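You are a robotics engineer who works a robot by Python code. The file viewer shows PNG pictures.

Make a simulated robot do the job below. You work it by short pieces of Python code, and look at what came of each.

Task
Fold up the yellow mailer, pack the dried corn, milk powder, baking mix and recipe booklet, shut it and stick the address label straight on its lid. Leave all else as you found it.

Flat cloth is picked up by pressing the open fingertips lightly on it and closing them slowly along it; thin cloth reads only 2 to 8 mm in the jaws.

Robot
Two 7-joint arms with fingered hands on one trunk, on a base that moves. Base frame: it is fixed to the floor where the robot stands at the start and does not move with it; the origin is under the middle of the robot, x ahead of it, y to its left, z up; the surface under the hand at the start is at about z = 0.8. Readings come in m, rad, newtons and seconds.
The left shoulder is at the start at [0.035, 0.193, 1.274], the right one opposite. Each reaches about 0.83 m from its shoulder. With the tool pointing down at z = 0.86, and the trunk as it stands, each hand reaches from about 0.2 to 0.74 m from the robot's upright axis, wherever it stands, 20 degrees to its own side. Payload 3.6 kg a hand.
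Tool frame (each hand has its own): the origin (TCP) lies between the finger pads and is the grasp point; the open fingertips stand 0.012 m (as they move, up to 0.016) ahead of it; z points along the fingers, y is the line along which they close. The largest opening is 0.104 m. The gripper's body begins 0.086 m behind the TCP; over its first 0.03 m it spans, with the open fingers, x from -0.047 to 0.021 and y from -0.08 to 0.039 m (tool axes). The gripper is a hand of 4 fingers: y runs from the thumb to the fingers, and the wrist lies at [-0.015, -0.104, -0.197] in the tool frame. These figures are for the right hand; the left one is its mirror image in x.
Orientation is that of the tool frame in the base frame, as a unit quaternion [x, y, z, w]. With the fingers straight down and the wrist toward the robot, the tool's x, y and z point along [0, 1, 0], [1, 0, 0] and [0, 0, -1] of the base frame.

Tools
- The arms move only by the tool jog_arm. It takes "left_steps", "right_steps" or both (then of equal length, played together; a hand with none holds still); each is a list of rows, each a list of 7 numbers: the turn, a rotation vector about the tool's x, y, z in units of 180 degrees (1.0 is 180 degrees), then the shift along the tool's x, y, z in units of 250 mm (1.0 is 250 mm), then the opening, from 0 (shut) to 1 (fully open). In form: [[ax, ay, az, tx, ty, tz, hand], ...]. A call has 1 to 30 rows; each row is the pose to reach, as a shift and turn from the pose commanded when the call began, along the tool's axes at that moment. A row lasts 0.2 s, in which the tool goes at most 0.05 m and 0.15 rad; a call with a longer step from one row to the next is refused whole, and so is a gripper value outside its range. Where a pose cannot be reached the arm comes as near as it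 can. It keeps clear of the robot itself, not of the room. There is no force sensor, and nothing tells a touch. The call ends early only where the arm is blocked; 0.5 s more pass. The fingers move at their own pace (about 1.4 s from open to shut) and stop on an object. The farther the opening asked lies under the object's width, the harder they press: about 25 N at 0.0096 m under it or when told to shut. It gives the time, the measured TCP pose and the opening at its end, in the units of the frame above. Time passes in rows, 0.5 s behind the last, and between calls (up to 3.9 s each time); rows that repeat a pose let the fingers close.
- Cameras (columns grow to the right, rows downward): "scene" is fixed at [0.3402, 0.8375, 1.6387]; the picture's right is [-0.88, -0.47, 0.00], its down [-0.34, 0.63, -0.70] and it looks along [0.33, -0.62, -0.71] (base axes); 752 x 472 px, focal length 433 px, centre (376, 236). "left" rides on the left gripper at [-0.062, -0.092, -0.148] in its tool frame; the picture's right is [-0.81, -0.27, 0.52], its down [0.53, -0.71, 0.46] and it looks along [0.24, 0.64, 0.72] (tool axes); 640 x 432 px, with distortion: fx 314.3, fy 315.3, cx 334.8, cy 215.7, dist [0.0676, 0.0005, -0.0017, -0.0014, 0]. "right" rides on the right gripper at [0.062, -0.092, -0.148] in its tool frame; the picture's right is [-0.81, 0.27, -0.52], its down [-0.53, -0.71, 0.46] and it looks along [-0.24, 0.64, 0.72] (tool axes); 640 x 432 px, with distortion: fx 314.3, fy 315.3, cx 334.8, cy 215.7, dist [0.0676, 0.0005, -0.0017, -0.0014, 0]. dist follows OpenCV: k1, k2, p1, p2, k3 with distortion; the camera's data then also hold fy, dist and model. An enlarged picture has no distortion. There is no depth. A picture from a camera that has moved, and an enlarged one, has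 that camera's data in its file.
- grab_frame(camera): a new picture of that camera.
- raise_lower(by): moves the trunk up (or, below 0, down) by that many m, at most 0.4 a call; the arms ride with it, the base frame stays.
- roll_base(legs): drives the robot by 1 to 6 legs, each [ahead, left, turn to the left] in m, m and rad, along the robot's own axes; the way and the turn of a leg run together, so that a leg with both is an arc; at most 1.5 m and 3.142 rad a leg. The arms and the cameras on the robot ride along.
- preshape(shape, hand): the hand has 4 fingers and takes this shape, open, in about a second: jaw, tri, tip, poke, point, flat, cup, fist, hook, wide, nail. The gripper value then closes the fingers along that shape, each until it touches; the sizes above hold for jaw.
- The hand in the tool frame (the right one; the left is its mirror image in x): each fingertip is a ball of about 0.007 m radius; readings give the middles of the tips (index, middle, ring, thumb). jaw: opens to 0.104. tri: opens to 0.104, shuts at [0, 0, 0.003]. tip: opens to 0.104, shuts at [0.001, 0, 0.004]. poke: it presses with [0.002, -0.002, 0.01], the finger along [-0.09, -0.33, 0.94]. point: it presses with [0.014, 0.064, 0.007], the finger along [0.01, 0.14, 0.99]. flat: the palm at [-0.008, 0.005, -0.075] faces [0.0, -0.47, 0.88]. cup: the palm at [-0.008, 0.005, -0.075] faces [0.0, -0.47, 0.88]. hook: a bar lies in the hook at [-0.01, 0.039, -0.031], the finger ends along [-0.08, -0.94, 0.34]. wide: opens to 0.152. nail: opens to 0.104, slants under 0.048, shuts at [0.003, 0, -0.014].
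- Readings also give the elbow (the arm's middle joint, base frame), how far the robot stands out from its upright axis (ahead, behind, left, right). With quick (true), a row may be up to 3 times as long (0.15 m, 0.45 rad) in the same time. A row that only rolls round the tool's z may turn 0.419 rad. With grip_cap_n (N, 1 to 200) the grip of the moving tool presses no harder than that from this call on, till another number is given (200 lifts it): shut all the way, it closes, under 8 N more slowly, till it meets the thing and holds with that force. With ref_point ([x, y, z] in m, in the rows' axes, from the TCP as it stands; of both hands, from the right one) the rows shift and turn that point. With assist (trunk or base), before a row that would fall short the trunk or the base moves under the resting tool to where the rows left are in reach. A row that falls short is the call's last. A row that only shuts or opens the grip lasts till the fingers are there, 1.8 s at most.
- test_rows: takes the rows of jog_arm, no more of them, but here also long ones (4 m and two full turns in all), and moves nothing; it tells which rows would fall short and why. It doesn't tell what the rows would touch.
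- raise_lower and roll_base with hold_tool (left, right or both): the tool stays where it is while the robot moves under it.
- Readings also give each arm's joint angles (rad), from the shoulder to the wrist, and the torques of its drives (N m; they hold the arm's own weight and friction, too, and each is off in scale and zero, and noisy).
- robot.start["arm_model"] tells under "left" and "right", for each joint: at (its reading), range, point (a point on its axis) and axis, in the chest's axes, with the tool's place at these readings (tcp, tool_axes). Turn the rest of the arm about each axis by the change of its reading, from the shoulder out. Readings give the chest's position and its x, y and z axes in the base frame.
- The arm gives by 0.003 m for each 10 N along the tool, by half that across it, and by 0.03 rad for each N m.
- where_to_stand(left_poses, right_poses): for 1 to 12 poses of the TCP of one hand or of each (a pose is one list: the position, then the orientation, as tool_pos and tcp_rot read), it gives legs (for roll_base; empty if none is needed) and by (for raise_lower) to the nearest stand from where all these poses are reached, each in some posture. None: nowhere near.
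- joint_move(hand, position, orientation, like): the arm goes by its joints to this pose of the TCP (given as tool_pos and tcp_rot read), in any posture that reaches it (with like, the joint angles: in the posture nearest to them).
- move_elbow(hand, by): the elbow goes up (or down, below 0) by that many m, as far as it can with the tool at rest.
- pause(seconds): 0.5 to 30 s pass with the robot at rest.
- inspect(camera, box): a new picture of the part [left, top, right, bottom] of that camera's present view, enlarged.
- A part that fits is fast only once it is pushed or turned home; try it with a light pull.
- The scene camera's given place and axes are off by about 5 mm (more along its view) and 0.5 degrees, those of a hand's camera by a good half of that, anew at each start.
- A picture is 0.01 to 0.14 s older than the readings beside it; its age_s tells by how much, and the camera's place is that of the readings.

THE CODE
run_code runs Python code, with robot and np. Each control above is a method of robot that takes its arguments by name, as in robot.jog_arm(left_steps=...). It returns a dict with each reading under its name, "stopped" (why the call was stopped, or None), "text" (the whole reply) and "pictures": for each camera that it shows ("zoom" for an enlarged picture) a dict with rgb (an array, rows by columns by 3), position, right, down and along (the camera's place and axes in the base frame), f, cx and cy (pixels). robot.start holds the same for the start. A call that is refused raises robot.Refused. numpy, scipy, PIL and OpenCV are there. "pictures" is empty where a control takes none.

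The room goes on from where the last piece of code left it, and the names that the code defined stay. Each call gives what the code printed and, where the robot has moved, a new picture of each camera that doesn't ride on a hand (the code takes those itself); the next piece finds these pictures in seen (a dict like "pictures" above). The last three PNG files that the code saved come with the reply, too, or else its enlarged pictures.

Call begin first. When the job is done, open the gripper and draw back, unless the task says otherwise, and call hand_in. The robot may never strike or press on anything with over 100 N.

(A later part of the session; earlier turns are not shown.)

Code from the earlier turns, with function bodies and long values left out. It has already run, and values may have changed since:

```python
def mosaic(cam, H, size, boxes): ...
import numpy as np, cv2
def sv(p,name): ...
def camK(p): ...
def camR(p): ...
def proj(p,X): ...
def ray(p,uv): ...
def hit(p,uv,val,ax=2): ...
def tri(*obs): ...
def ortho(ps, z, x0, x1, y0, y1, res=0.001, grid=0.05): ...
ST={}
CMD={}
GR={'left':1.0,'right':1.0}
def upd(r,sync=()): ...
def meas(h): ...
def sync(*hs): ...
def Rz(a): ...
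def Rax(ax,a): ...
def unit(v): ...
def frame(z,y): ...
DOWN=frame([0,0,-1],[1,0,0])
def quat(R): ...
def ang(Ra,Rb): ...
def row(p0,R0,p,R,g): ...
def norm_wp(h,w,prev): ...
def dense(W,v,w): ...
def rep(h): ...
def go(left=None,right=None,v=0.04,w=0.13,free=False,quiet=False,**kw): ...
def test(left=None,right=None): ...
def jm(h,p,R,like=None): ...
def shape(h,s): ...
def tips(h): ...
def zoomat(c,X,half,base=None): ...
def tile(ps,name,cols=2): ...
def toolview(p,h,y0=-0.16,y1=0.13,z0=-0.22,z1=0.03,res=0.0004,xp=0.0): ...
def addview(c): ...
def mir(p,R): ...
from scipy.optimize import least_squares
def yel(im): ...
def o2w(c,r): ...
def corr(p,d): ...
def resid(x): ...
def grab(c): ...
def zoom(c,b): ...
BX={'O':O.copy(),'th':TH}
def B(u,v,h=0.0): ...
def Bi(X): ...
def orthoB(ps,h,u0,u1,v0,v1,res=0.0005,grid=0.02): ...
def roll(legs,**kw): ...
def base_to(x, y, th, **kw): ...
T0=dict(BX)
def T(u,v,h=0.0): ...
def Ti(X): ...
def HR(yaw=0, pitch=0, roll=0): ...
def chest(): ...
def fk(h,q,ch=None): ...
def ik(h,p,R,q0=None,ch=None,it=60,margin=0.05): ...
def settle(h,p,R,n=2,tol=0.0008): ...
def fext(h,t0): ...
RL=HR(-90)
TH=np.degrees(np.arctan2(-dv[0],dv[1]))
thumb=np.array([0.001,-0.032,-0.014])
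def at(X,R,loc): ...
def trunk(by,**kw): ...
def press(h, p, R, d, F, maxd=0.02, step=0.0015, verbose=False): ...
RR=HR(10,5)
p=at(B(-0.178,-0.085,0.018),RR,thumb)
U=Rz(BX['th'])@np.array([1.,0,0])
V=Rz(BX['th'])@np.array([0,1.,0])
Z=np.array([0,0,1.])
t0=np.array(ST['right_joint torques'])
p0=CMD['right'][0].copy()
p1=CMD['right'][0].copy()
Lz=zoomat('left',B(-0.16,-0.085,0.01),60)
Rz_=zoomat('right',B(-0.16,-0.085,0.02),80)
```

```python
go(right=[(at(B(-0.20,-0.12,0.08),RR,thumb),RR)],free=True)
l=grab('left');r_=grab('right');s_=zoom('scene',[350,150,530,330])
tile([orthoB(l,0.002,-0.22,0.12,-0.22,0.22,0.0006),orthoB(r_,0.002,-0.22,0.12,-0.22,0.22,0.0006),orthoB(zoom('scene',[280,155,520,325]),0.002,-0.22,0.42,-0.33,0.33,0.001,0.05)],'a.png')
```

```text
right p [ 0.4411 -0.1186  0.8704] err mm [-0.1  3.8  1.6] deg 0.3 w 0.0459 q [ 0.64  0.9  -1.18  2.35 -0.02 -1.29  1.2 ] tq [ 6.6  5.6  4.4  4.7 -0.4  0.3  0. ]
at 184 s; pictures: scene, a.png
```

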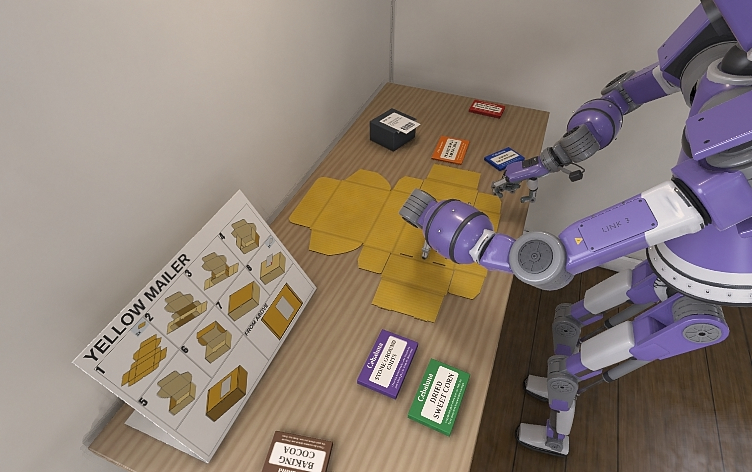

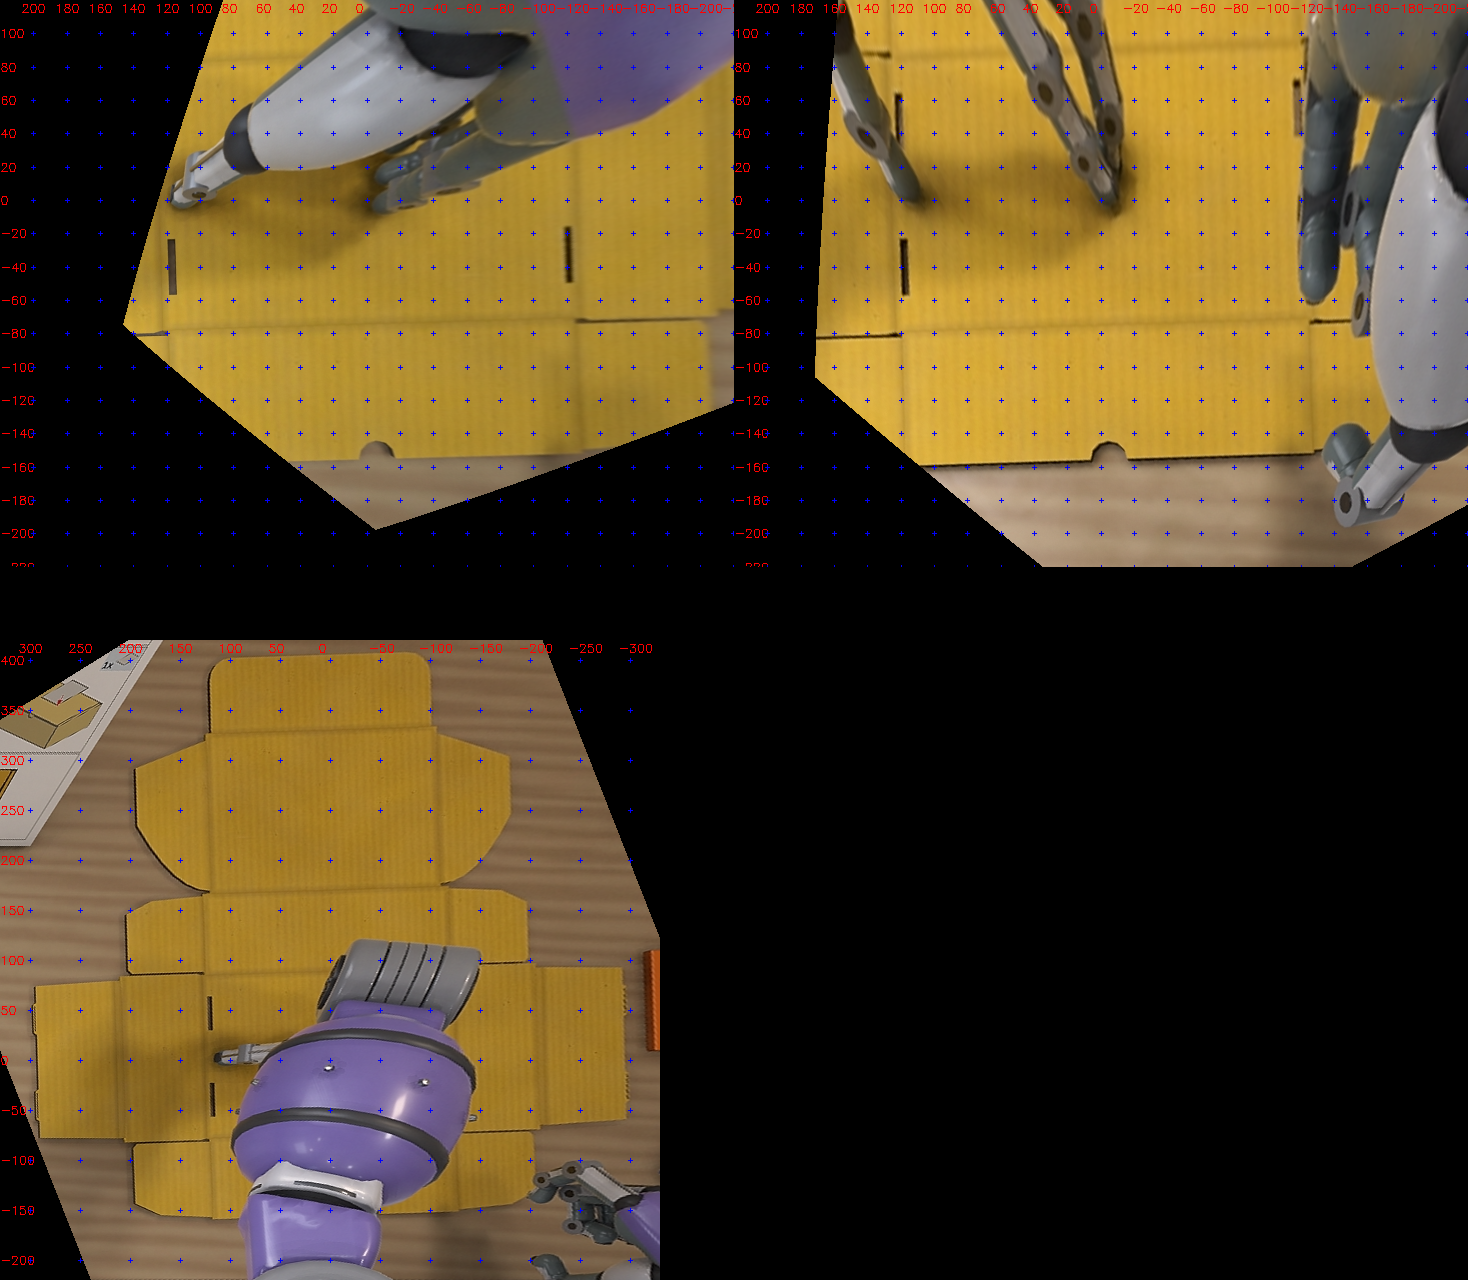

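```python
def slots_pose(p,guess=None,show=None):
    # fit the box frame to the dark slots seen in picture p
    pass
go(right=[(T(-0.22,-0.33,0.2),HR(20))],free=True)
pL=CMD['left'][0].copy();t0=np.array(ST['left_joint torques'])
go(left=[(pL-U*0.03,RL)],v=0.006);print(fext('left',t0)@Rz(TH),ST['left_fingertips'])
l=grab('left')
tile([orthoB(l,0.002,-0.25,0.12,-0.22,0.22,0.0006),orthoB(zoom('scene',[280,155,520,325]),0.002,-0.26,0.42,-0.33,0.33,0.001,0.05)],'a.png')
```

```text
right p [ 0.4312 -0.1988  0.9158] err mm [ 16.9 143.1 -84.2] deg 7.5 w 0.0459 q [ 0.63  1.29 -1.07  2.51  0.18 -1.07  1.19] tq [ 5.7  9.   4.3  4.  -0.4  0.3  0.1]
left p [0.5626 0.0602 0.8121] err mm [ 5.3 -2.8  7.1] deg 1.5 w 0.0962 q [ 0.98  0.42 -0.92  1.23  1.38 -1.13 -1.14] tq [ 5.4  2.2 -0.2  1.7 -0.2 -1.3 -0.1]
[ 4.1613 -0.0421 -0.3357] [[-0.0058, 0.0575, 0.0029], [0.0112, 0.0592, 0.0043], [0.026, 0.0584, 0.0002], [-0.0008, -0.0584, 0.0012]]
at 188 s; pictures: scene, a.png
```

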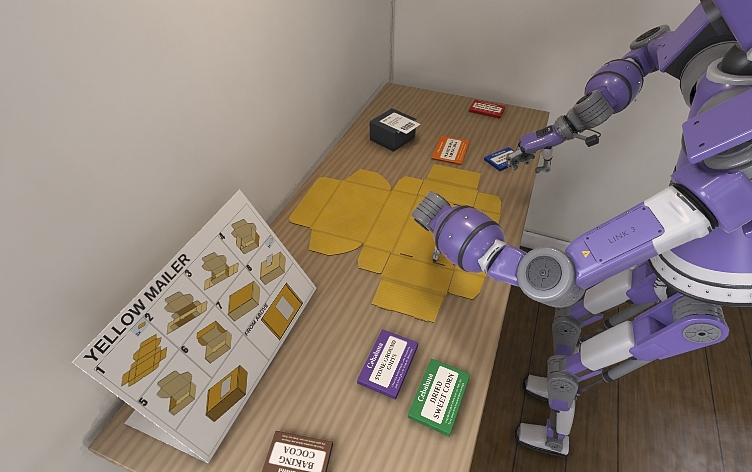

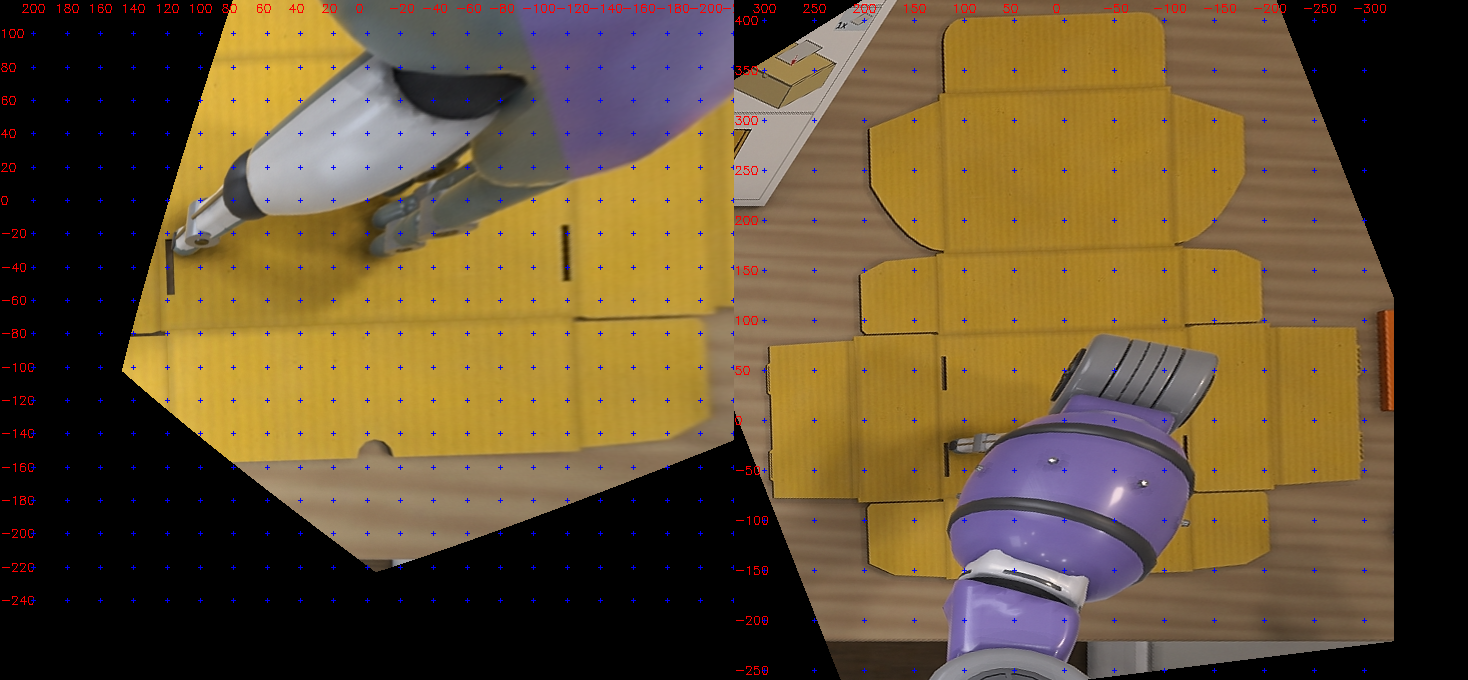

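```python
go(left=[(CMD['left'][0]+Z*0.06,RL)],free=True)
r=robot.jog_arm(right_steps=[row(*CMD['right'],CMD['right'][0]+Z*0.04,CMD['right'][1],GR['right'])]);upd(r,('right',));print(r['text'][:600],r['stopped'],[k for k in r if k not in robot.start])
q=T(-0.60,0);base_to(q[0],q[1],TH)
rep('left');rep('right')
```

```text
left p [0.5578 0.0639 0.8676] err mm [0.5 0.9 2.6] deg 0.5 w 0.1024 q [ 1.03  0.48 -0.91  1.4   1.37 -1.23 -0.99] tq [13.3  1.1  7.2  3.8  0.8  0.2 -0. ]
clock: 190.9
left_tool_pos: [0.5578, 0.0639, 0.8678]
left_tcp_rot: [0.998, 0.061, -0.003, -0.003]
left_width: 0.1029
left_shape: jaw
left_fingertips: [[-0.0058, 0.0575, 0.0029], [0.0103, 0.0592, 0.0034], [0.026, 0.0584, 0.0002], [0.0001, -0.0591, 0.0017]]
left_joint angles: [1.033, 0.48, -0.908, 1.396, 1.368, -1.232, -0.993]
left_joint torques: [12.84, 0.73, 6.74, 3.71, 0.69, 0.23, 0.02]
left_elbow: [0.3023, 0.297, 1.074]
right_tool_pos: [0.4336, -0.1989, 0.916]
right_tcp_rot: [0.573, 0.819, 0.02, 0.02]
right_width: 0.0459
right_shape: nail
right_fingertips: [[0.0001, 0.0299, -0.0146], [-0.009 None ['right hand out of reach, approached as far as the arm can', "right joints allow a turn about the tool's z of"]
None [-0.0023, -0.0596, 0.122] [0.537, 0.26, 0.395, 0.552]
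left p [0.4619 0.0488 0.8665] err mm [0. 0. 0.] deg 0.0 w 0.1027 q [ 1.03  0.48 -0.91  1.4   1.37 -1.23 -0.99] tq [12.7  1.2  6.9  3.9  0.7  0.2  0. ]
right p [ 0.3383 -0.2129  0.9152] err mm [0. 0. 0.] deg 0.0 w 0.0459 q [ 0.63  1.29 -1.07  2.51  0.19 -1.06  1.18] tq [ 5.   8.8  4.4  3.9 -0.4  0.4  0. ]
at 193 s; pictures: scene
```

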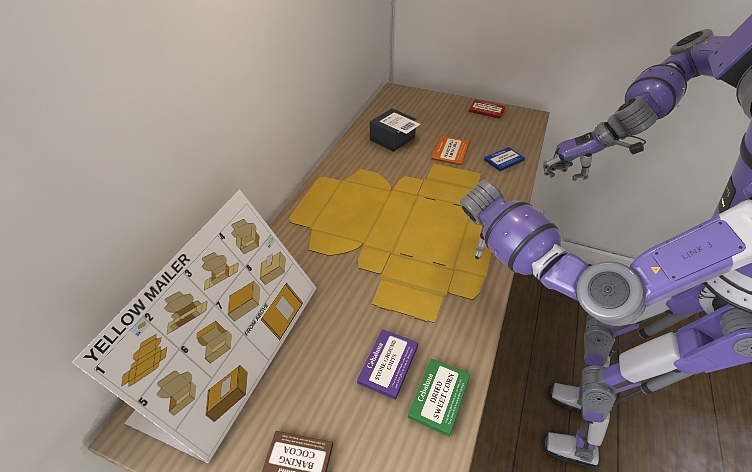

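```python
def go(left=None,right=None,v=0.04,w=0.13,free=False,quiet=False,check=True,**kw):
    W={h:x for h,x in(('left',left),('right',right)) if x is not None}
    D=dense(W,v,w);n=len(next(iter(D.values())));ok=True
    if check and n>2:
        idx=sorted(set(np.linspace(0,n-1,min(n,30)).round().astype(int)))
        t=robot.test_rows(**{h+'_steps':[row(*CMD[h],*D[h][i]) for i in idx] for h in D})['text']
        if 'fall short' in t: raise RuntimeError('NOT MOVED (%d rows): '%len(idx)+t.split('\n'+'left fingertips')[0].split('\nright fingertips')[0])
    for s in range(0,n,30):
        a={h+'_steps':[row(*CMD[h],*q) for q in D[h][s:s+30]] for h in D}
        r=upd(robot.jog_arm(**a,**kw));ST['last']=r['text']
        for h in D:
            q=D[h][min(s+30,n)-1];CMD[h]=(q[0],q[1]);GR[h]=q[2]
        extra=[(k,r[k]) for k in r if k not in robot.start]
        if r['stopped'] or any('reach' in k for k,_ in extra):
            for h in D: rep(h)
            sync(*D);raise RuntimeError('STOPPED %s %s'%(r['stopped'],extra))
        if extra: print(extra)
    if not quiet:
        for h in D: rep(h)
    if free: sync(*D)
    return ok
go(right=[(T(-0.18,-0.35,0.2),HR(20))],left=[(T(-0.05,0.08,0.12),HR(-30))],free=True)
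shape('left','flat');go(left=[(None,None,1)]*3,quiet=True);print(ST['left_fingertips'])
ft=np.array(ST['left_fingertips'][1]);RF=HR(-30,0)
p=at(T(0.03,0.0,0.02),RF,ft);go(left=[(p+Z*0.03,RF),(p,RF)],free=True);settle('left',p,RF)
press('left',p,RF,-Z,6,step=0.002,maxd=0.025,verbose=True)
pL=CMD['left'][0].copy();t0=np.array(ST['left_joint torques'])
go(left=[(pL-U*0.03,RF)],v=0.006);print(fext('left',t0)@Rz(TH),ST['left_fingertips'])
l=grab('left')
tile([l,orthoB(zoom('scene',[280,155,520,325]),0.002,-0.26,0.42,-0.33,0.33,0.001,0.05)],'a.png')
```

```text
[("left joints allow a turn about the tool's z of", [1.571, -2.443]), ("right joints allow a turn about the tool's z of", [2.618, -3.142])]
left p [0.5338 0.0856 0.9209] err mm [-0.6  0.2  0.9] deg 0.5 w 0.1027 q [ 0.99  0.48 -0.78  1.61  0.69 -1.18  0.21] tq [12.8  1.2  7.   4.5  0.1  0.5  0.1]
right p [ 0.4559 -0.3591  0.9997] err mm [-0.5 -2.1 -0.3] deg 0.3 w 0.0459 q [ 0.88  1.57 -0.84  2.04  1.33 -0.72  0.2 ] tq [ 6.9 11.7  7.7  1.  -0.   0.6  0. ]
left flat 0.0 [[-0.0105, 0.09, -0.0177], [0.0107, 0.1048, -0.0172], [0.0321, 0.0927, -0.0189], [-0.0459, 0.0529, -0.046]]
[("left joints allow a turn about the tool's z of", [1.571, -2.443])]
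[[-0.0126, 0.0919, -0.0207], [0.0115, 0.106, -0.0204], [0.0325, 0.0973, -0.0234], [-0.041, 0.0559, -0.0469]]
[("left joints allow a turn about the tool's z of", [1.222, -1.92])]
left p [0.5212 0.0468 0.8003] err mm [-0.2  0.2  0.7] deg 0.3 w 0.0 q [ 0.85  0.35 -0.86  1.37  0.51 -0.91  0.21] tq [11.3  0.3  5.8  4.7  0.   0.6  0.1]
[("left joints allow a turn about the tool's z of", [1.222, -1.92])]
0.0020 f 0.3 lag -0.4 [0.2 0.7 0.3] [[7.9, -11.9, 18.4], [-38.9, -20.0, 44.3]]
[("left joints allow a turn about the tool's z of", [1.222, -1.92])]
0.0040 f -0.3 lag -1.9 [ 0.6  0.3 -0.3] [[6.7, -11.8, 14.9], [-40.1, -20.0, 40.8]]
[("left joints allow a turn about the tool's z of", [1.222, -1.92])]
0.0060 f 1.6 lag -0.5 [-0.7  0.8  1.6] [[6.4, -12.9, 14.3], [-40.5, -21.0, 40.2]]
[("left joints allow a turn about the tool's z of", [1.222, -1.92])]
0.0080 f 0.6 lag -1.4 [-0.   0.7  0.6] [[8.0, -13.1, 11.4], [-38.8, -21.2, 37.3]]
[("left joints allow a turn about the tool's z of", [1.222, -1.92])]
0.0100 f 2.5 lag -2.0 [-0.6  0.6  2.5] [[7.0, -12.0, 8.9], [-40.7, -19.0, 34.9]]
[("left joints allow a turn about the tool's z of", [1.047, -1.92])]
0.0120 f 1.8 lag -0.5 [0.4 0.2 1.8] [[8.4, -13.5, 10.6], [-39.3, -20.1, 34.8]]
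[("left joints allow a turn about the tool's z of", [1.047, -1.92])]
0.0140 f 3.8 lag -0.1 [0.5 0.2 3.8] [[8.5, -14.0, 8.8], [-38.5, -19.8, 33.3]]
[("left joints allow a turn about the tool's z of", [1.047, -1.92])]
0.0160 f 4.1 lag 1.1 [1.3 0.5 4.1] [[9.7, -15.2, 9.3], [-39.3, -20.2, 32.9]]
[("left joints allow a turn about the tool's z of", [1.047, -1.92])]
0.0180 f 5.5 lag 2.7 [2.2 0.2 5.5] [[8.2, -14.9, 8.4], [-38.3, -20.7, 33.0]]
[("left joints allow a turn about the tool's z of", [1.047, -1.745])]
0.0200 f 8.2 lag 2.6 [1.8 0.9 8.2] [[10.6, -17.3, 14.1], [-40.4, -20.7, 30.9]]
left press s 0.0200 f [1.8 0.9 8.2] lag 2.6 tips [[10.6, -17.3, 14.1], [30.0, -2.4, 7.0], [32.4, 22.0, 8.8], [-40.4, -20.7, 30.9]]
[("left joints allow a turn about the tool's z of", [1.396, -2.094])]
left p [0.4936 0.0442 0.7837] err mm [2.  1.1 4.1] deg 1.8 w 0.0959 q [ 0.77  0.39 -0.88  1.45  0.44 -0.86  0.27] tq [ 4.6  1.5  1.   2.7  0.7 -1.  -0.1]
[ 4.422  -0.6601 -1.3919] [[-0.0126, 0.0964, -0.0249], [0.0116, 0.1075, -0.0215], [0.0325, 0.0973, -0.0234], [-0.0408, 0.0564, -0.0473]]
at 206 s; pictures: scene, a.png
```

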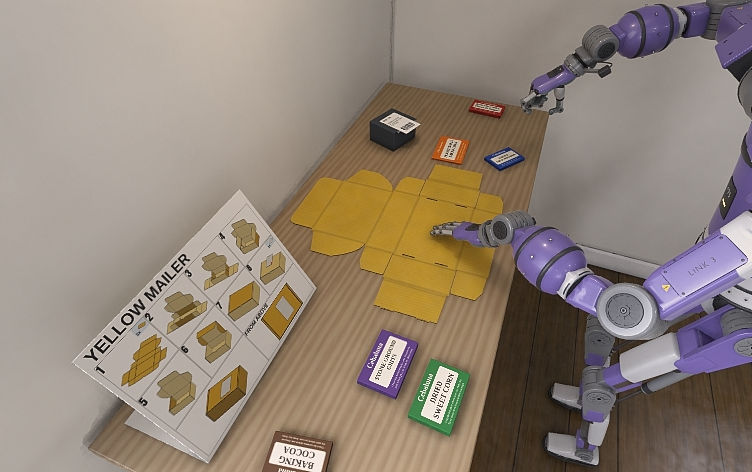

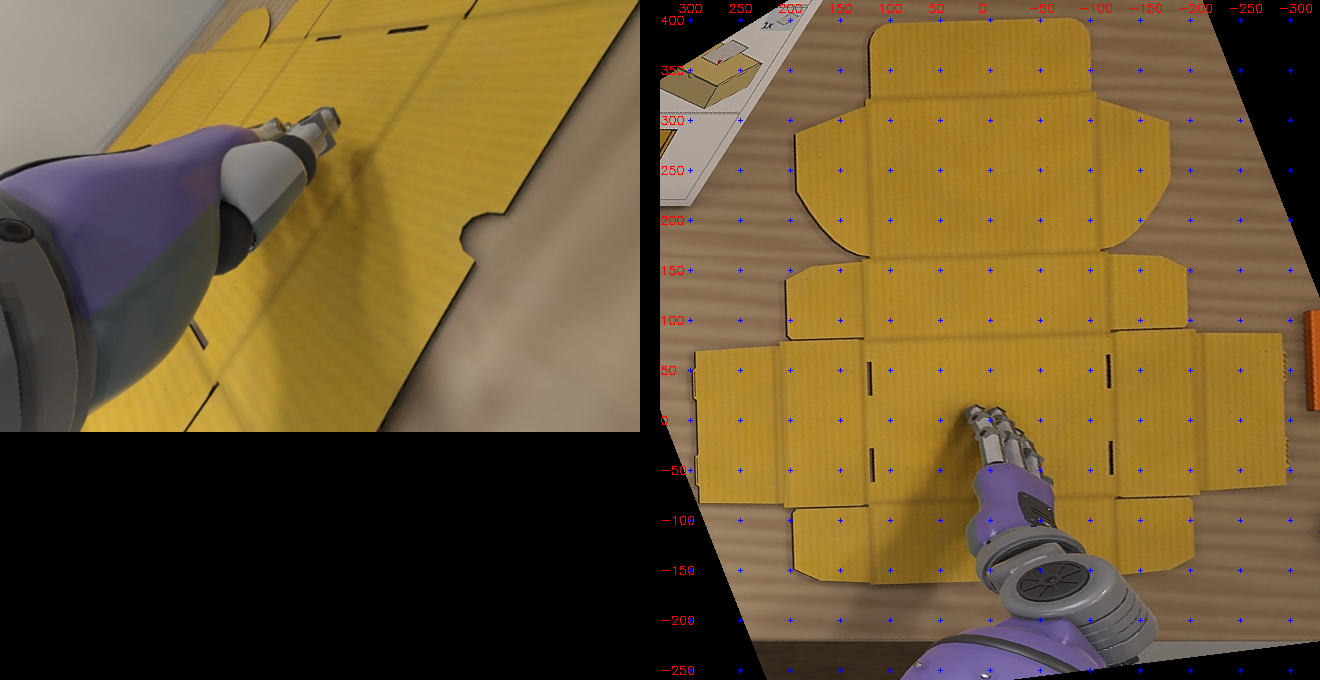

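```python
import builtins
src=None
def go(left=None,right=None,v=0.04,w=0.13,free=False,quiet=False,check=True,**kw):
    W={h:x for h,x in(('left',left),('right',right)) if x is not None}
    D=dense(W,v,w);n=len(next(iter(D.values())))
    if check and n>2:
        idx=sorted(set(np.linspace(0,n-1,min(n,30)).round().astype(int)))
        t=robot.test_rows(**{h+'_steps':[row(*CMD[h],*D[h][i]) for i in idx] for h in D})['text']
        if 'fall short' in t: raise RuntimeError('NOT MOVED (%d rows): '%len(idx)+t.split('\n'+'left fingertips')[0].split('\nright fingertips')[0])
    for s in range(0,n,30):
        a={h+'_steps':[row(*CMD[h],*q) for q in D[h][s:s+30]] for h in D}
        r=upd(robot.jog_arm(**a,**kw));ST['last']=r['text']
        for h in D:
            q=D[h][min(s+30,n)-1];CMD[h]=(q[0],q[1]);GR[h]=q[2]
        extra=[(k,r[k]) for k in r if k not in robot.start and 'joints allow' not in k]
        if r['stopped'] or any('reach' in k for k,_ in extra):
            for h in D: rep(h)
            sync(*D);raise RuntimeError('STOPPED %s %s'%(r['stopped'],extra))
        if extra: print(extra)
    if not quiet:
        for h in D: rep(h)
    if free: sync(*D)
    return True
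SL=np.array([[.0435,.1197],[-.0435,.1197],[.0435,-.1197],[-.0435,-.1197]])
def find_box(ps,win=0.03,apply=True):
    if isinstance(ps,dict): ps=[ps]
    A=[];Bq=[]
    for p in ps:
        for s in SL:
            r_=0.0005;im=orthoB(p,0.002,s[0]-0.02-win,s[0]+0.02+win,s[1]-win,s[1]+win,r_,0).astype(float)
            m=((im[...,1]-im[...,2])/(im[...,1]+15)<0.4)|(im[...,0]<60)
            n,lab,st,ce=cv2.connectedComponentsWithStats(m.astype(np.uint8))
            for i in range(1,n):
                x,y,w_,h_,a=st[i]
                if 58<h_<76 and w_<26 and a>300 and x>0 and y>0 and y+h_<m.shape[0] and x+w_<m.shape[1]:
                    A.append(s);Bq.append([s[0]+0.02+win-ce[i][1]*r_,s[1]+win-ce[i][0]*r_])
    A=np.array(A);Bq=np.array(Bq)
    if len(A)<2 or np.ptp(A,axis=0).max()<0.05: print('slots not found',len(A));return
    a=A-A.mean(0);b=Bq-Bq.mean(0);th=np.degrees(np.arctan2((a[:,0]*b[:,1]-a[:,1]*b[:,0]).sum(),(a*b).sum()))
    t=Bq.mean(0)-Rz(th)[:2,:2]@A.mean(0);e=np.abs(A@Rz(th)[:2,:2].T+t-Bq).max()
    print('box: n',len(A),'shift mm',(t*1000).round(1),'turn %.2f'%th,'res %.1f'%(e*1000),end=' ')
    if apply: setbox(t[0],t[1],th)
def setbox(du,dv,th):
    global U,V
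    BX['O']=B(du,dv);BX['th']+=th;U=Rz(BX['th'])@np.array([1.,0,0]);V=Rz(BX['th'])@np.array([0,1.,0])
    print('-> table frame',(Ti(BX['O'])*1000).round(1),'%.2f'%(BX['th']-T0['th']))
def HT(yaw=0,pitch=0,roll=0): return Rz(T0['th']+yaw)@Rax([0,1,0],-pitch)@Rax([1,0,0],roll)@DOWN
TU=Rz(T0['th'])@np.array([1.,0,0]);TV=Rz(T0['th'])@np.array([0,1.,0])
go(left=[(CMD['left'][0]+Z*0.08,RF)],free=True)
shape('left','nail');go(left=[(None,None,0.45)]*3,quiet=True);print(ST['left_fingertips'])
index=np.array([0,0.030,-0.014]);RH=HT(0,-7)
go(left=[(at(T(0.0,0.24,0.1),RH,index),RH),(at(T(0.10,0.24,0.04),RH,index),RH)],right=[(at(T(0.0,-0.24,0.1),RH,index),RH),(at(T(0.11,-0.24,0.04),RH,index),RH)],free=True)
find_box(zoom('scene',[370,170,510,290]))
for h,X in(('left',T(0.10,0.24,0.016)),('right',T(0.11,-0.24,0.016))):
    p=at(X,RH,index);settle(h,p,RH);print(Ti(tips(h)))
tile([grab('left'),grab('right')],'a.png')
```

```text
left p [0.4905 0.0415 0.8578] err mm [-1.1 -1.6 -1.8] deg 0.3 w 0.0959 q [ 0.83  0.43 -0.84  1.66  0.5  -1.11  0.31] tq [11.2  0.1  6.7  4.8  0.2  0.5  0. ]
left nail 0.0914 [[-0.0006, 0.06, 0.0018], [0.0096, -0.0027, -0.0428], [0.0246, -0.0075, -0.052], [-0.0105, -0.0521, 0.005]]
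[[-0.0018, 0.0306, -0.0141], [0.0089, -0.0046, -0.0468], [0.0252, -0.0069, -0.0552], [-0.0007, -0.0306, -0.0149]]
Traceback (most recent call last):
  File "code26", line 53, in <module>
    go(left=[(at(T(0.0,0.24,0.1),RH,index),RH),(at(T(0.10,0.24,0.04),RH,index),RH)],right=[(at(T(0.0,-0.24,0.1),RH,index),RH),(at(T(0.11,-0.24,0.04),RH,index),RH)],free=True)
    ~~^^^^^^^^^^^^^^^^^^^^^^^^^^^^^^^^^^^^^^^^^^^^^^^^^^^^^^^^^^^^^^^^^^^^^^^^^^^^^^^^^^^^^^^^^^^^^^^^^^^^^^^^^^^^^^^^^^^^^^^^^^^^^^^^^^^^^^^^^^^^^^^^^^^^^^^^^^^^^^^^^^^^^^^^
  File "code26", line 10, in go
    if 'fall short' in t: raise RuntimeError('NOT MOVED (%d rows): '%len(idx)+t.split('\n'+'left fingertips')[0].split('\nright fingertips')[0])
                          ^^^^^^^^^^^^^^^^^^^^^^^^^^^^^^^^^^^^^^^^^^^^^^^^^^^^^^^^^^^^^^^^^^^^^^^^^^^^^^^^^^^^^^^^^^^^^^^^^^^^^^^^^^^^^^^^^^^^^^
RuntimeError: NOT MOVED (10 rows): right hand would fall short: row 10 (row 10: the arm is stretched; short by 0.009 m and 0.0 rad; the last pose is in reach with the trunk moved by -0.1 m; with assist the robot looks for a place from which the rows are in reach)
at 210 s; pictures: scene
```

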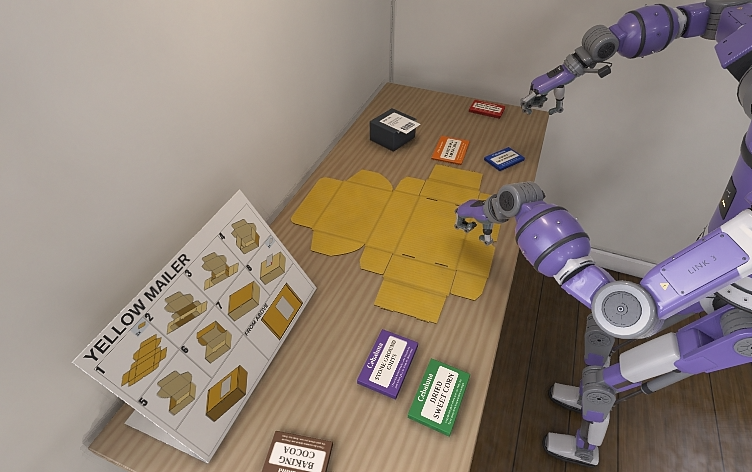

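```python
go(left=[(at(T(0.0,0.24,0.18),RH,index),RH)],right=[(at(T(0.0,-0.24,0.18),RH,index),RH)],free=True)
trunk(-0.07)
go(left=[(at(T(0.10,0.24,0.04),RH,index),RH)],right=[(at(T(0.11,-0.24,0.04),RH,index),RH)],free=True)
find_box(zoom('scene',[370,170,510,290]))
for h,X in(('left',T(0.10,0.24,0.016)),('right',T(0.11,-0.24,0.016))):
    p=at(X,RH,index);settle(h,p,RH);print(Ti(tips(h)))
tile([grab('left'),grab('right')],'a.png')
```

```text
left p [0.5362 0.2513 0.9688] err mm [ 2.3  4.8 -1. ] deg 0.5 w 0.0466 q [ 1.04  0.65 -0.59  1.55  0.68 -1.42  0.45] tq [13.1  4.1  6.8  4.2  0.   0.4  0.1]
right p [ 0.5931 -0.2272  0.9703] err mm [2.3 2.9 0.5] deg 0.2 w 0.0459 q [ 1.22  0.77 -0.92  1.56  0.83 -1.3   0.63] tq [13.8  4.9  6.2  3.  -0.3  0.7  0.1]
None [-0.425, 0.111] [-0.5523 -0.0001  0.4011]
left p [0.6316 0.2557 0.8308] err mm [-1.5 -2.6  1. ] deg 0.4 w 0.0466 q [ 1.29  0.38 -0.49  1.06  0.5  -1.23  0.22] tq [14.5  2.7  4.9  4.8  0.1  0.5  0. ]
right p [ 0.6998 -0.2135  0.8281] err mm [-0.2  3.6 -1.7] deg 0.3 w 0.0461 q [ 1.37  0.4  -0.63  0.96  0.6  -1.15  0.25] tq [16.7  3.9  3.6  4.7 -0.1  0.7  0.1]
box: n 2 shift mm [2.1 0.2] turn 1.57 res 0.6 -> table frame [2.1 0.2 0. ] 1.57
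[[0.0996 0.2371 0.0148]
 [0.0687 0.2479 0.0515]
 [0.0675 0.2642 0.0602]
 [0.039  0.2385 0.023 ]]
[[ 0.1101 -0.2404  0.0167]
 [ 0.0802 -0.2497  0.0525]
 [ 0.0774 -0.2647  0.062 ]
 [ 0.0494 -0.2395  0.0245]]
at 217 s; pictures: scene, a.png
```

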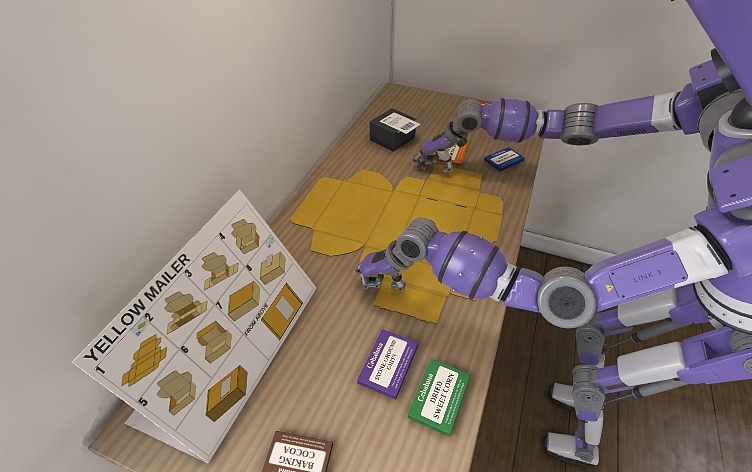

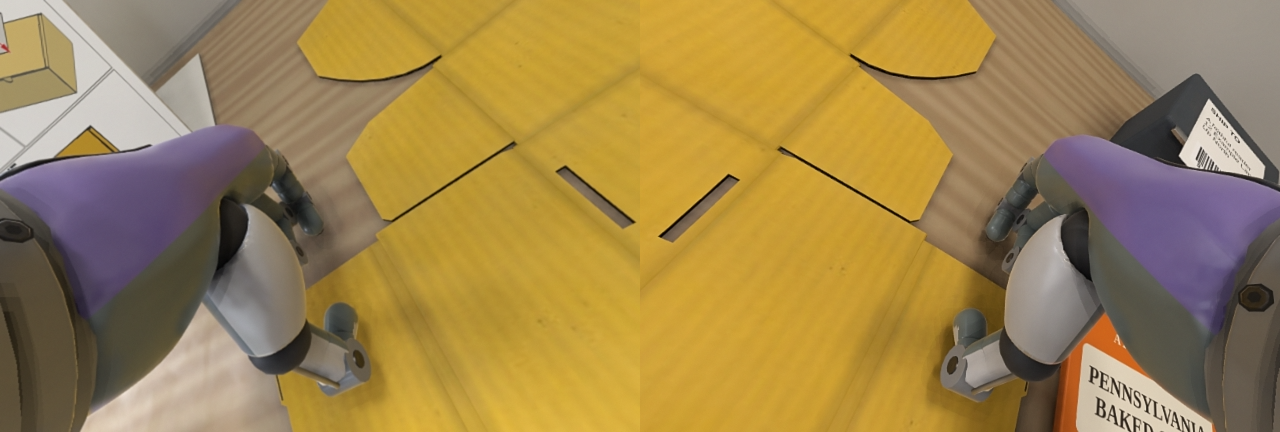

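```python
for h in('left','right'): press(h,CMD[h][0].copy(),RH,-Z,3,step=0.0015,maxd=0.014)
hz={h:Ti(CMD[h][0]+RH@index)[2] for h in('left','right')};print(hz)
def pull(u): go(left=[(at(T(u,0.24,hz['left']),RH,index),RH)],right=[(at(T(u,-0.24,hz['right']),RH,index),RH)],v=0.008)
pull(0.09);pull(0.03)
setbox(-0.055,0,-1.5);find_box([grab('left'),grab('right')])
tile([grab('left'),grab('right')],'a.png')
```

```text
left press s 0.0120 f [-0.3  0.3  3.3] lag 3.7 tips [[105.5, 236.6, 6.7], [74.6, 248.0, 43.2], [73.6, 264.3, 51.9], [44.8, 239.1, 14.5]]
right press s 0.0150 f [-0.1 -0.2  5.9] lag 4.7 tips [[100.1, -242.6, 7.0], [70.8, -252.3, 42.1], [67.6, -267.4, 51.5], [40.4, -241.3, 14.0]]
{'left': np.float64(0.002739565820824019), 'right': np.float64(0.0009395658208239953)}
left p [0.6263 0.2579 0.7977] err mm [3.1 0.8 5.2] deg 0.7 w 0.0472 q [ 1.24  0.38 -0.48  1.03  0.49 -1.14  0.21] tq [11.1  2.8  2.7  3.   0.2 -0.4 -0.1]
right p [ 0.6814 -0.2186  0.7975] err mm [1.2 0.9 6.8] deg 1.0 w 0.0471 q [ 1.27  0.43 -0.62  1.04  0.58 -1.1   0.27] tq [10.7  4.   1.9  1.7  0.2 -0.8 -0.1]
left p [0.5646 0.251  0.7973] err mm [1.  1.  4.8] deg 0.6 w 0.0477 q [ 1.02  0.49 -0.44  1.41  0.48 -1.26  0.33] tq [ 8.6  4.   3.   2.8  0.4 -0.5 -0.1]
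right p [ 0.6238 -0.2264  0.7954] err mm [3.2 0.2 4.7] deg 0.7 w 0.0462 q [ 1.09  0.58 -0.61  1.41  0.57 -1.2   0.42] tq [ 8.8  5.2  2.3  1.9  0.4 -0.6 -0.1]
-> table frame [-52.9  -1.3   0. ] 0.07
box: n 2 shift mm [1.  1.5] turn 0.41 res 0.9 -> table frame [-51.9   0.3   0. ] 0.48
at 230 s; pictures: scene, a.png
```

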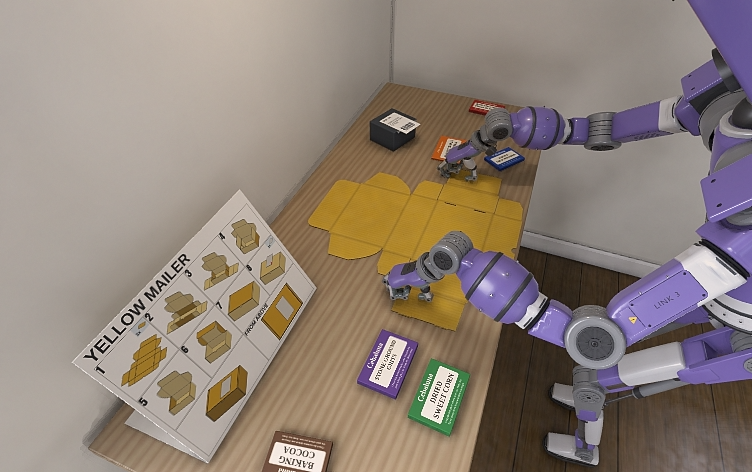

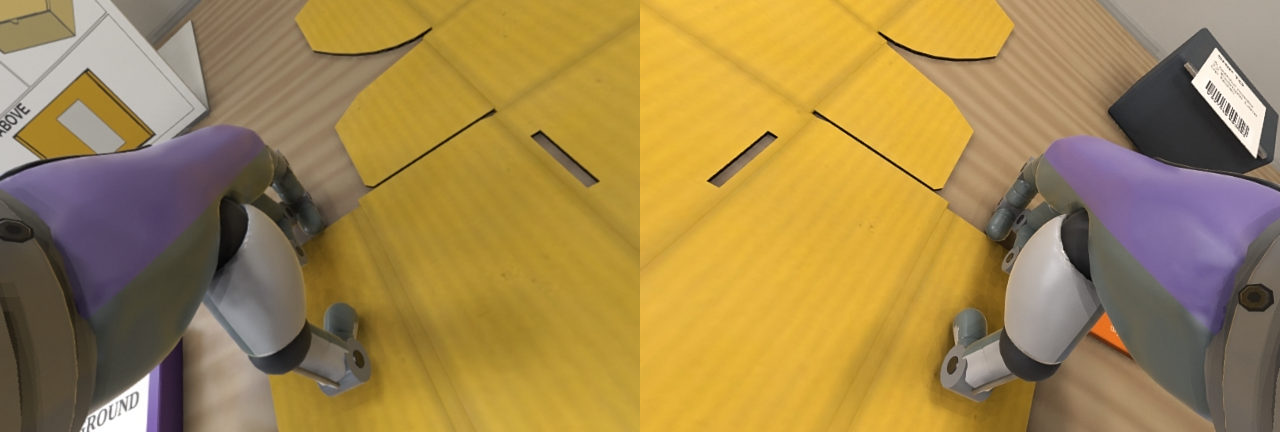

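```python
hz={h:v+0.0015 for h,v in hz.items()}
pull(-0.083)
go(left=[(CMD['left'][0]+TU*0.01,RH),(CMD['left'][0]+TU*0.01+Z*0.1,RH)],right=[(CMD['right'][0]+TU*0.01,RH),(CMD['right'][0]+TU*0.01+Z*0.1,RH)],free=True,v=0.02)
setbox(-0.113,0,0);find_box([grab('left'),grab('right'),zoom('scene',[420,190,580,310])])
```

```text
left p [0.453  0.2383 0.7975] err mm [1.6 1.7 3.5] deg 0.6 w 0.0462 q [ 0.68  0.67 -0.36  1.91  0.48 -1.35  0.51] tq [ 6.2  6.   4.2  3.4  0.4 -0.2 -0.1]
right p [ 0.5097 -0.2407  0.7975] err mm [ 1.3 -0.7  5.3] deg 0.7 w 0.046 q [ 0.75  0.79 -0.53  1.92  0.53 -1.28  0.64] tq [ 6.6  7.7  3.3  2.6  0.3 -0.3 -0.1]
left p [0.4608 0.2398 0.8939] err mm [-0.6  2.  -0.1] deg 0.4 w 0.0477 q [ 0.86  0.7  -0.31  2.03  0.61 -1.63  0.53] tq [ 9.4  6.1  6.3  3.5  0.1  0.3 -0. ]
right p [ 0.5195 -0.2409  0.8942] err mm [ 1.2 -2.1  2. ] deg 0.4 w 0.046 q [ 0.95  0.83 -0.48  2.03  0.7  -1.53  0.64] tq [10.6  6.8  5.9  2.9 -0.2  0.6 -0. ]
-> table frame [-164.9   -0.7    0. ] 0.48
box: n 3 shift mm [-0.1  1.4] turn -0.34 res 1.3 -> table frame [-165.     0.7    0. ] 0.14
at 236 s; pictures: scene, 298_zoom.png
```

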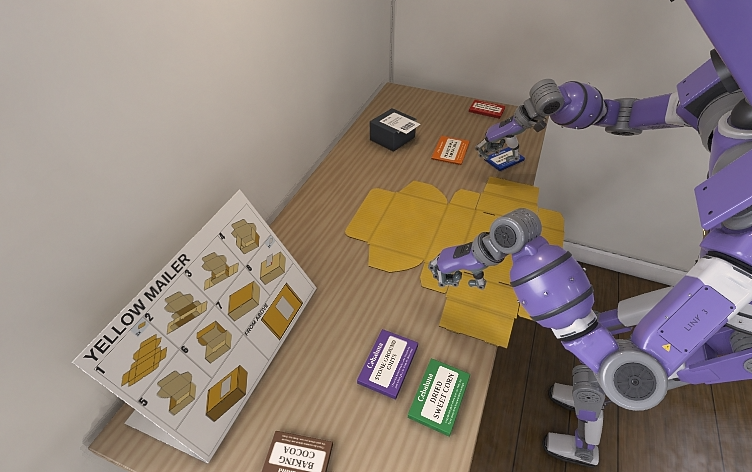

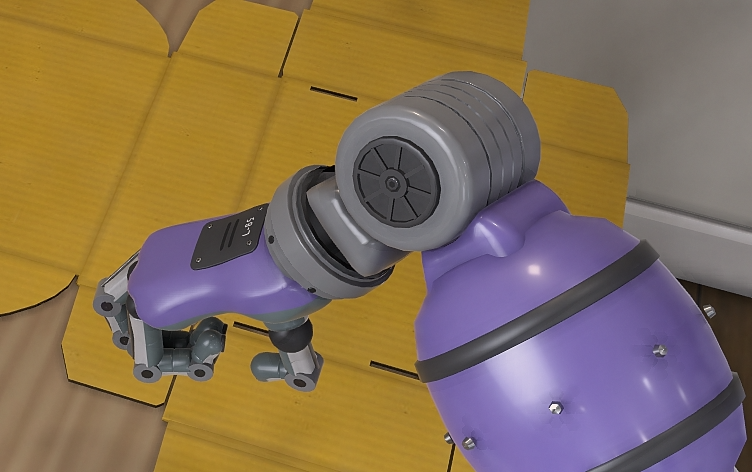

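```python
go(left=[(CMD['left'][0]+Z*0.06,RH)],right=[(CMD['right'][0]+Z*0.06,RH)],free=True,quiet=True)
q=T(-0.76,0);base_to(q[0],q[1],T0['th'])
shape('left','jaw')
RL=HR(-80)
test(left=[(B(0.0,0.055,0.1),RL),(B(0.0,0.055,0.0),RL)])
def fw_pose(a,r=0.066,off=0.008,v=-0.06,yaw=10):
    # thumb centre on the outside of the front wall folded up by a degrees
    A=np.radians(a);X=B(-0.082-r*np.cos(A)-off*np.sin(A),v,0.001+r*np.sin(A)-off*np.cos(A))
    R=HR(yaw,np.interp(a,[0,60,130],[32,10,-10]));return at(X,R,thumb),R
test(right=[fw_pose(0,0.11,0.012),fw_pose(0,0.07,0.012)]+[fw_pose(a) for a in range(0,141,20)])
```

```text
None [-0.1589, -0.0769, 0.119] [0.569, 0.26, 0.465, 0.493]
left jaw 0.097 [[-0.0061, 0.0581, 0.0034], [0.0112, 0.0527, 0.005], [0.0283, 0.0536, 0.001], [-0.0015, -0.0587, 0.0017]]
every row is in reach
left fingertips at the last pose, as now bent (base frame): [[0.434, -0.009, 0.797], [0.45, -0.003, 0.796], [0.464, 0.003, 0.799], [0.406, 0.104, 0.798]]
every row is in reach
right fingertips at the last pose, as now bent (base frame): [[0.458, -0.053, 0.839], [0.435, -0.07, 0.878], [0.438, -0.086, 0.886], [0.401, -0.071, 0.851]]
at 239 s; pictures: scene
```

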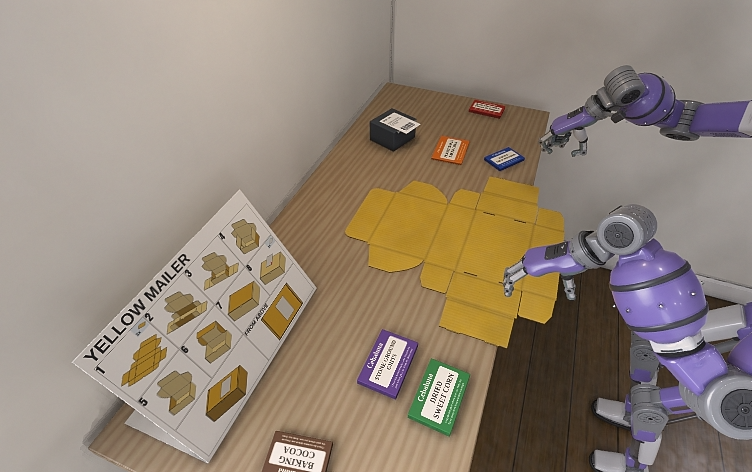

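```python
go(left=[(B(0.0,0.05,0.12),RL),(B(0.0,0.05,0.025),RL)],free=True)
settle('left',B(0,0.05,0.02),RL);press('left',B(0,0.05,0.02),RL,-Z,17,step=0.003,maxd=0.021)
p,R=fw_pose(0,0.11,0.012,v=-0.065)
go(right=[(p+Z*0.08,R),(p,R)],free=True);settle('right',p,R)
go(right=[fw_pose(0,0.068,0.013,v=-0.065)],v=0.01)
print(Bi(tips('right')));t0=np.array(ST['right_joint torques'])
tile([grab('left'),grab('right')],'a.png')
```

```text
left p [0.4232 0.042  0.8245] err mm [-0.4 -0.7 -0.5] deg 0.2 w 0.1018 q [ 1.32  0.24 -0.63  1.03  1.16 -1.35 -1.04] tq [14.2  0.5  4.7  5.   0.6  0.2  0.1]
left press s 0.0180 f [-2.9  2.9 18.2] lag 9.9 tips [[4.2, -7.8, 10.2], [20.1, -5.6, 10.6], [38.3, -2.7, 14.0], [-10.0, 110.3, 9.3]]
right p [ 0.2793 -0.0851  0.7943] err mm [-1.   0.5  0.2] deg 0.2 w 0.0465 q [ 0.42  0.56 -0.85  2.1  -0.7  -0.88  1.15] tq [ 5.1  2.7  2.4  6.  -0.5  0.5  0. ]
right p [ 0.3217 -0.081   0.7915] err mm [-0.3 -0.5 -1.6] deg 0.5 w 0.0465 q [ 0.53  0.53 -0.83  1.99 -0.59 -0.82  1.12] tq [ 5.8  3.   2.9  6.  -0.6  0.5  0.1]
[[-0.0986 -0.0565  0.02  ]
 [-0.1421 -0.075   0.0288]
 [-0.1473 -0.0913  0.0343]
 [-0.1504 -0.0658 -0.0122]]
at 253 s; pictures: scene, a.png
```

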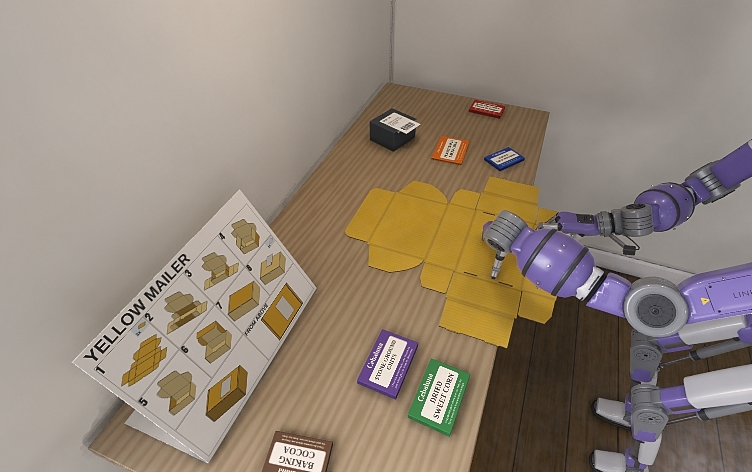

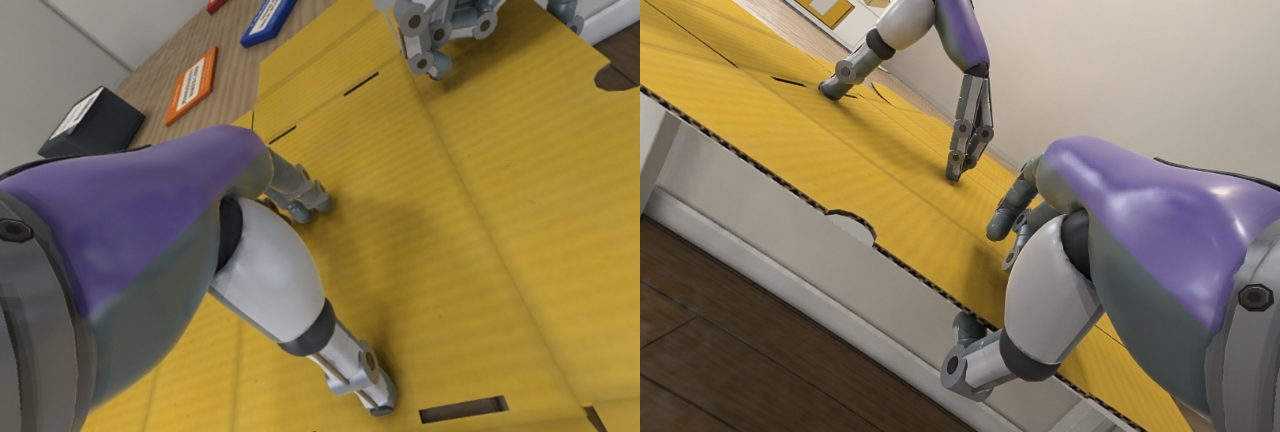

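```python
lib3=r'''
PAN={'floor':(None,None,[(-82,-126),(-82,126),(81.5,126),(81.5,-126)]),
'front':('floor',('u',-82,-1),[(-82,-123),(-162.5,-123),(-162.5,-11),(-152,0),(-162.5,11),(-162.5,123),(-82,123)]),
'back':('floor',('u',81.5,1),[(81.5,-123),(163,-123),(163,123),(81.5,123)]),
'lid':('back',('u',163,1),[(163,-115),(323,-115),(323,115),(163,115)]),
'tuck':('lid',('u',323,1),[(323,-111),(380,-111),(393,-105),(398,-92),(398,92),(393,105),(380,111),(323,111)])}
for n_,s_ in(('L',1),('R',-1)):
    m_=lambda P:[(a,b*s_) for a,b in P]
    PAN['eF'+n_]=('front',('v',123*s_,s_),m_([(-85,123),(-85,196),(-89,200),(-145,200),(-157,175),(-161,123)]))
    PAN['eB'+n_]=('back',('v',123*s_,s_),m_([(85,123),(85,196),(89,200),(145,200),(157,175),(161,123)]))
    PAN['side'+n_]=('floor',('v',126*s_,s_),m_([(-82.5,126),(-82.5,207),(82.5,207),(82.5,126)]))
    PAN['sp'+n_]=('side'+n_,('v',207*s_,s_),m_([(-79,207),(-79,214),(79,214),(79,207)]))
    PAN['in'+n_]=('sp'+n_,('v',214*s_,s_),m_([(-79,214),(-76,294),(76,294),(79,214)]))
    PAN['dust'+n_]=('lid',('v',115*s_,s_),m_([(166,115),(168,128),(175,142),(195,163),(233,187),(291,187),(317,115)]))
ANG={k:0.0 for k in PAN}
def ptf(n,A=None):
    A={**ANG,**(A or {})};par,hg,_=PAN[n]
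    if par is None: return np.eye(3),np.array([0,0,0.0011])
    R,t=ptf(par,A);ax,c,s=hg;c/=1000.
    Q=Rax([0,-s,0],A[n]) if ax=='u' else Rax([s,0,0],A[n]);o=np.array([c,0,0]) if ax=='u' else np.array([0,c,0])
    return R@Q,R@(o-Q@o)+t
def PP(n,u,v,off=0,A=None):
    # point of panel n (blank mm; off mm toward the inside face) in the base frame
    R,t=ptf(n,A);return B(*(R@np.array([u,v,off])/1000.+t))
def poly(n,A=None):
    R,t=ptf(n,A);P=np.array([(a,b,0) for a,b in PAN[n][2]])/1000.;return BX['O']+(P@R.T+t)@Rz(BX['th']).T
def densep(P,k=8):
    return np.concatenate([np.linspace(P[i],P[(i+1)%len(P)],k,endpoint=False) for i in range(len(P))])
def overlay(p,A=None,names=None):
    im=p['rgb'].copy()
    for n in names or PAN:
        uv=proj(p,densep(poly(n,A)))
        for a,b in zip(uv,np.roll(uv,-1,0)):
            if np.isfinite(a).all() and np.isfinite(b).all() and np.abs(np.r_[a,b]).max()<1500: cv2.line(im,tuple((a*16).astype(int).tolist()),tuple((b*16).astype(int).tolist()),(0,60,255),1,cv2.LINE_AA,4)
    return im
def fitang(names,obs,apply=True):
    # obs: (picture, panel, u, v, pixel)
    f=lambda x:np.concatenate([(proj(p,PP(n,u,v,0,dict(zip(names,x))))-np.array(px))/p['f']*np.linalg.norm(p['position']-BX['O'])*1000 for p,n,u,v,px in obs])
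    s=least_squares(f,[ANG[n] for n in names]);print(dict(zip(names,s.x.round(1))),'res mm',s.fun.round(1))
    if apply: ANG.update(zip(names,s.x))
'''
open('lib3.py','w').write(lib3);exec(lib3)
def frep(h,t0,lab=''): print(lab,'F',(fext(h,t0)@Rz(BX['th'])).round(1),'err',((meas(h)[0]-CMD[h][0])@Rz(BX['th'])*1000).round(1),'tips',(Bi(tips(h))[[0,3]]*1000).round(0).tolist())
for a in (5,10,20,30,45,60,75,90):
    go(right=[fw_pose(a,0.067,v=-0.065)],v=0.008,quiet=True);frep('right',t0,a)
ANG['front']=90
tile([overlay(grab('left')),overlay(grab('right')),overlay(zoom('scene',[440,190,600,310]))],'a.png')
```

```text
5 F [-0.1 -0.1 -1.6] err [ 0.4 -0.  -0.7] tips [[-96.0, -56.0, 30.0], [-149.0, -65.0, -2.0]]
10 F [-1.2 -1.  -2.7] err [1.3 0.2 1.1] tips [[-94.0, -55.0, 36.0], [-148.0, -65.0, 6.0]]
20 F [-2.2 -2.3 -3.3] err [-0.2 -0.1 -0.5] tips [[-92.0, -55.0, 43.0], [-147.0, -67.0, 17.0]]
30 F [-2.2 -2.3 -4. ] err [ 0.4 -0.4 -1. ] tips [[-86.0, -56.0, 50.0], [-142.0, -65.0, 27.0]]
45 F [-3.9 -2.1 -2.1] err [ 1.  -0.3 -2.5] tips [[-75.0, -55.0, 58.0], [-134.0, -65.0, 40.0]]
60 F [-6.7 -2.8 -0.2] err [ 0.4  0.  -2.1] tips [[-62.0, -54.0, 64.0], [-122.0, -64.0, 53.0]]
75 F [-4.9 -0.6 -0.7] err [-0.4  1.4 -2.3] tips [[-46.0, -53.0, 68.0], [-105.0, -63.0, 62.0]]
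90 F [-5.4 -0.5 -0.8] err [-1.   1.3 -1.3] tips [[-30.0, -53.0, 69.0], [-91.0, -64.0, 66.0]]
at 263 s; pictures: scene, a.png
```

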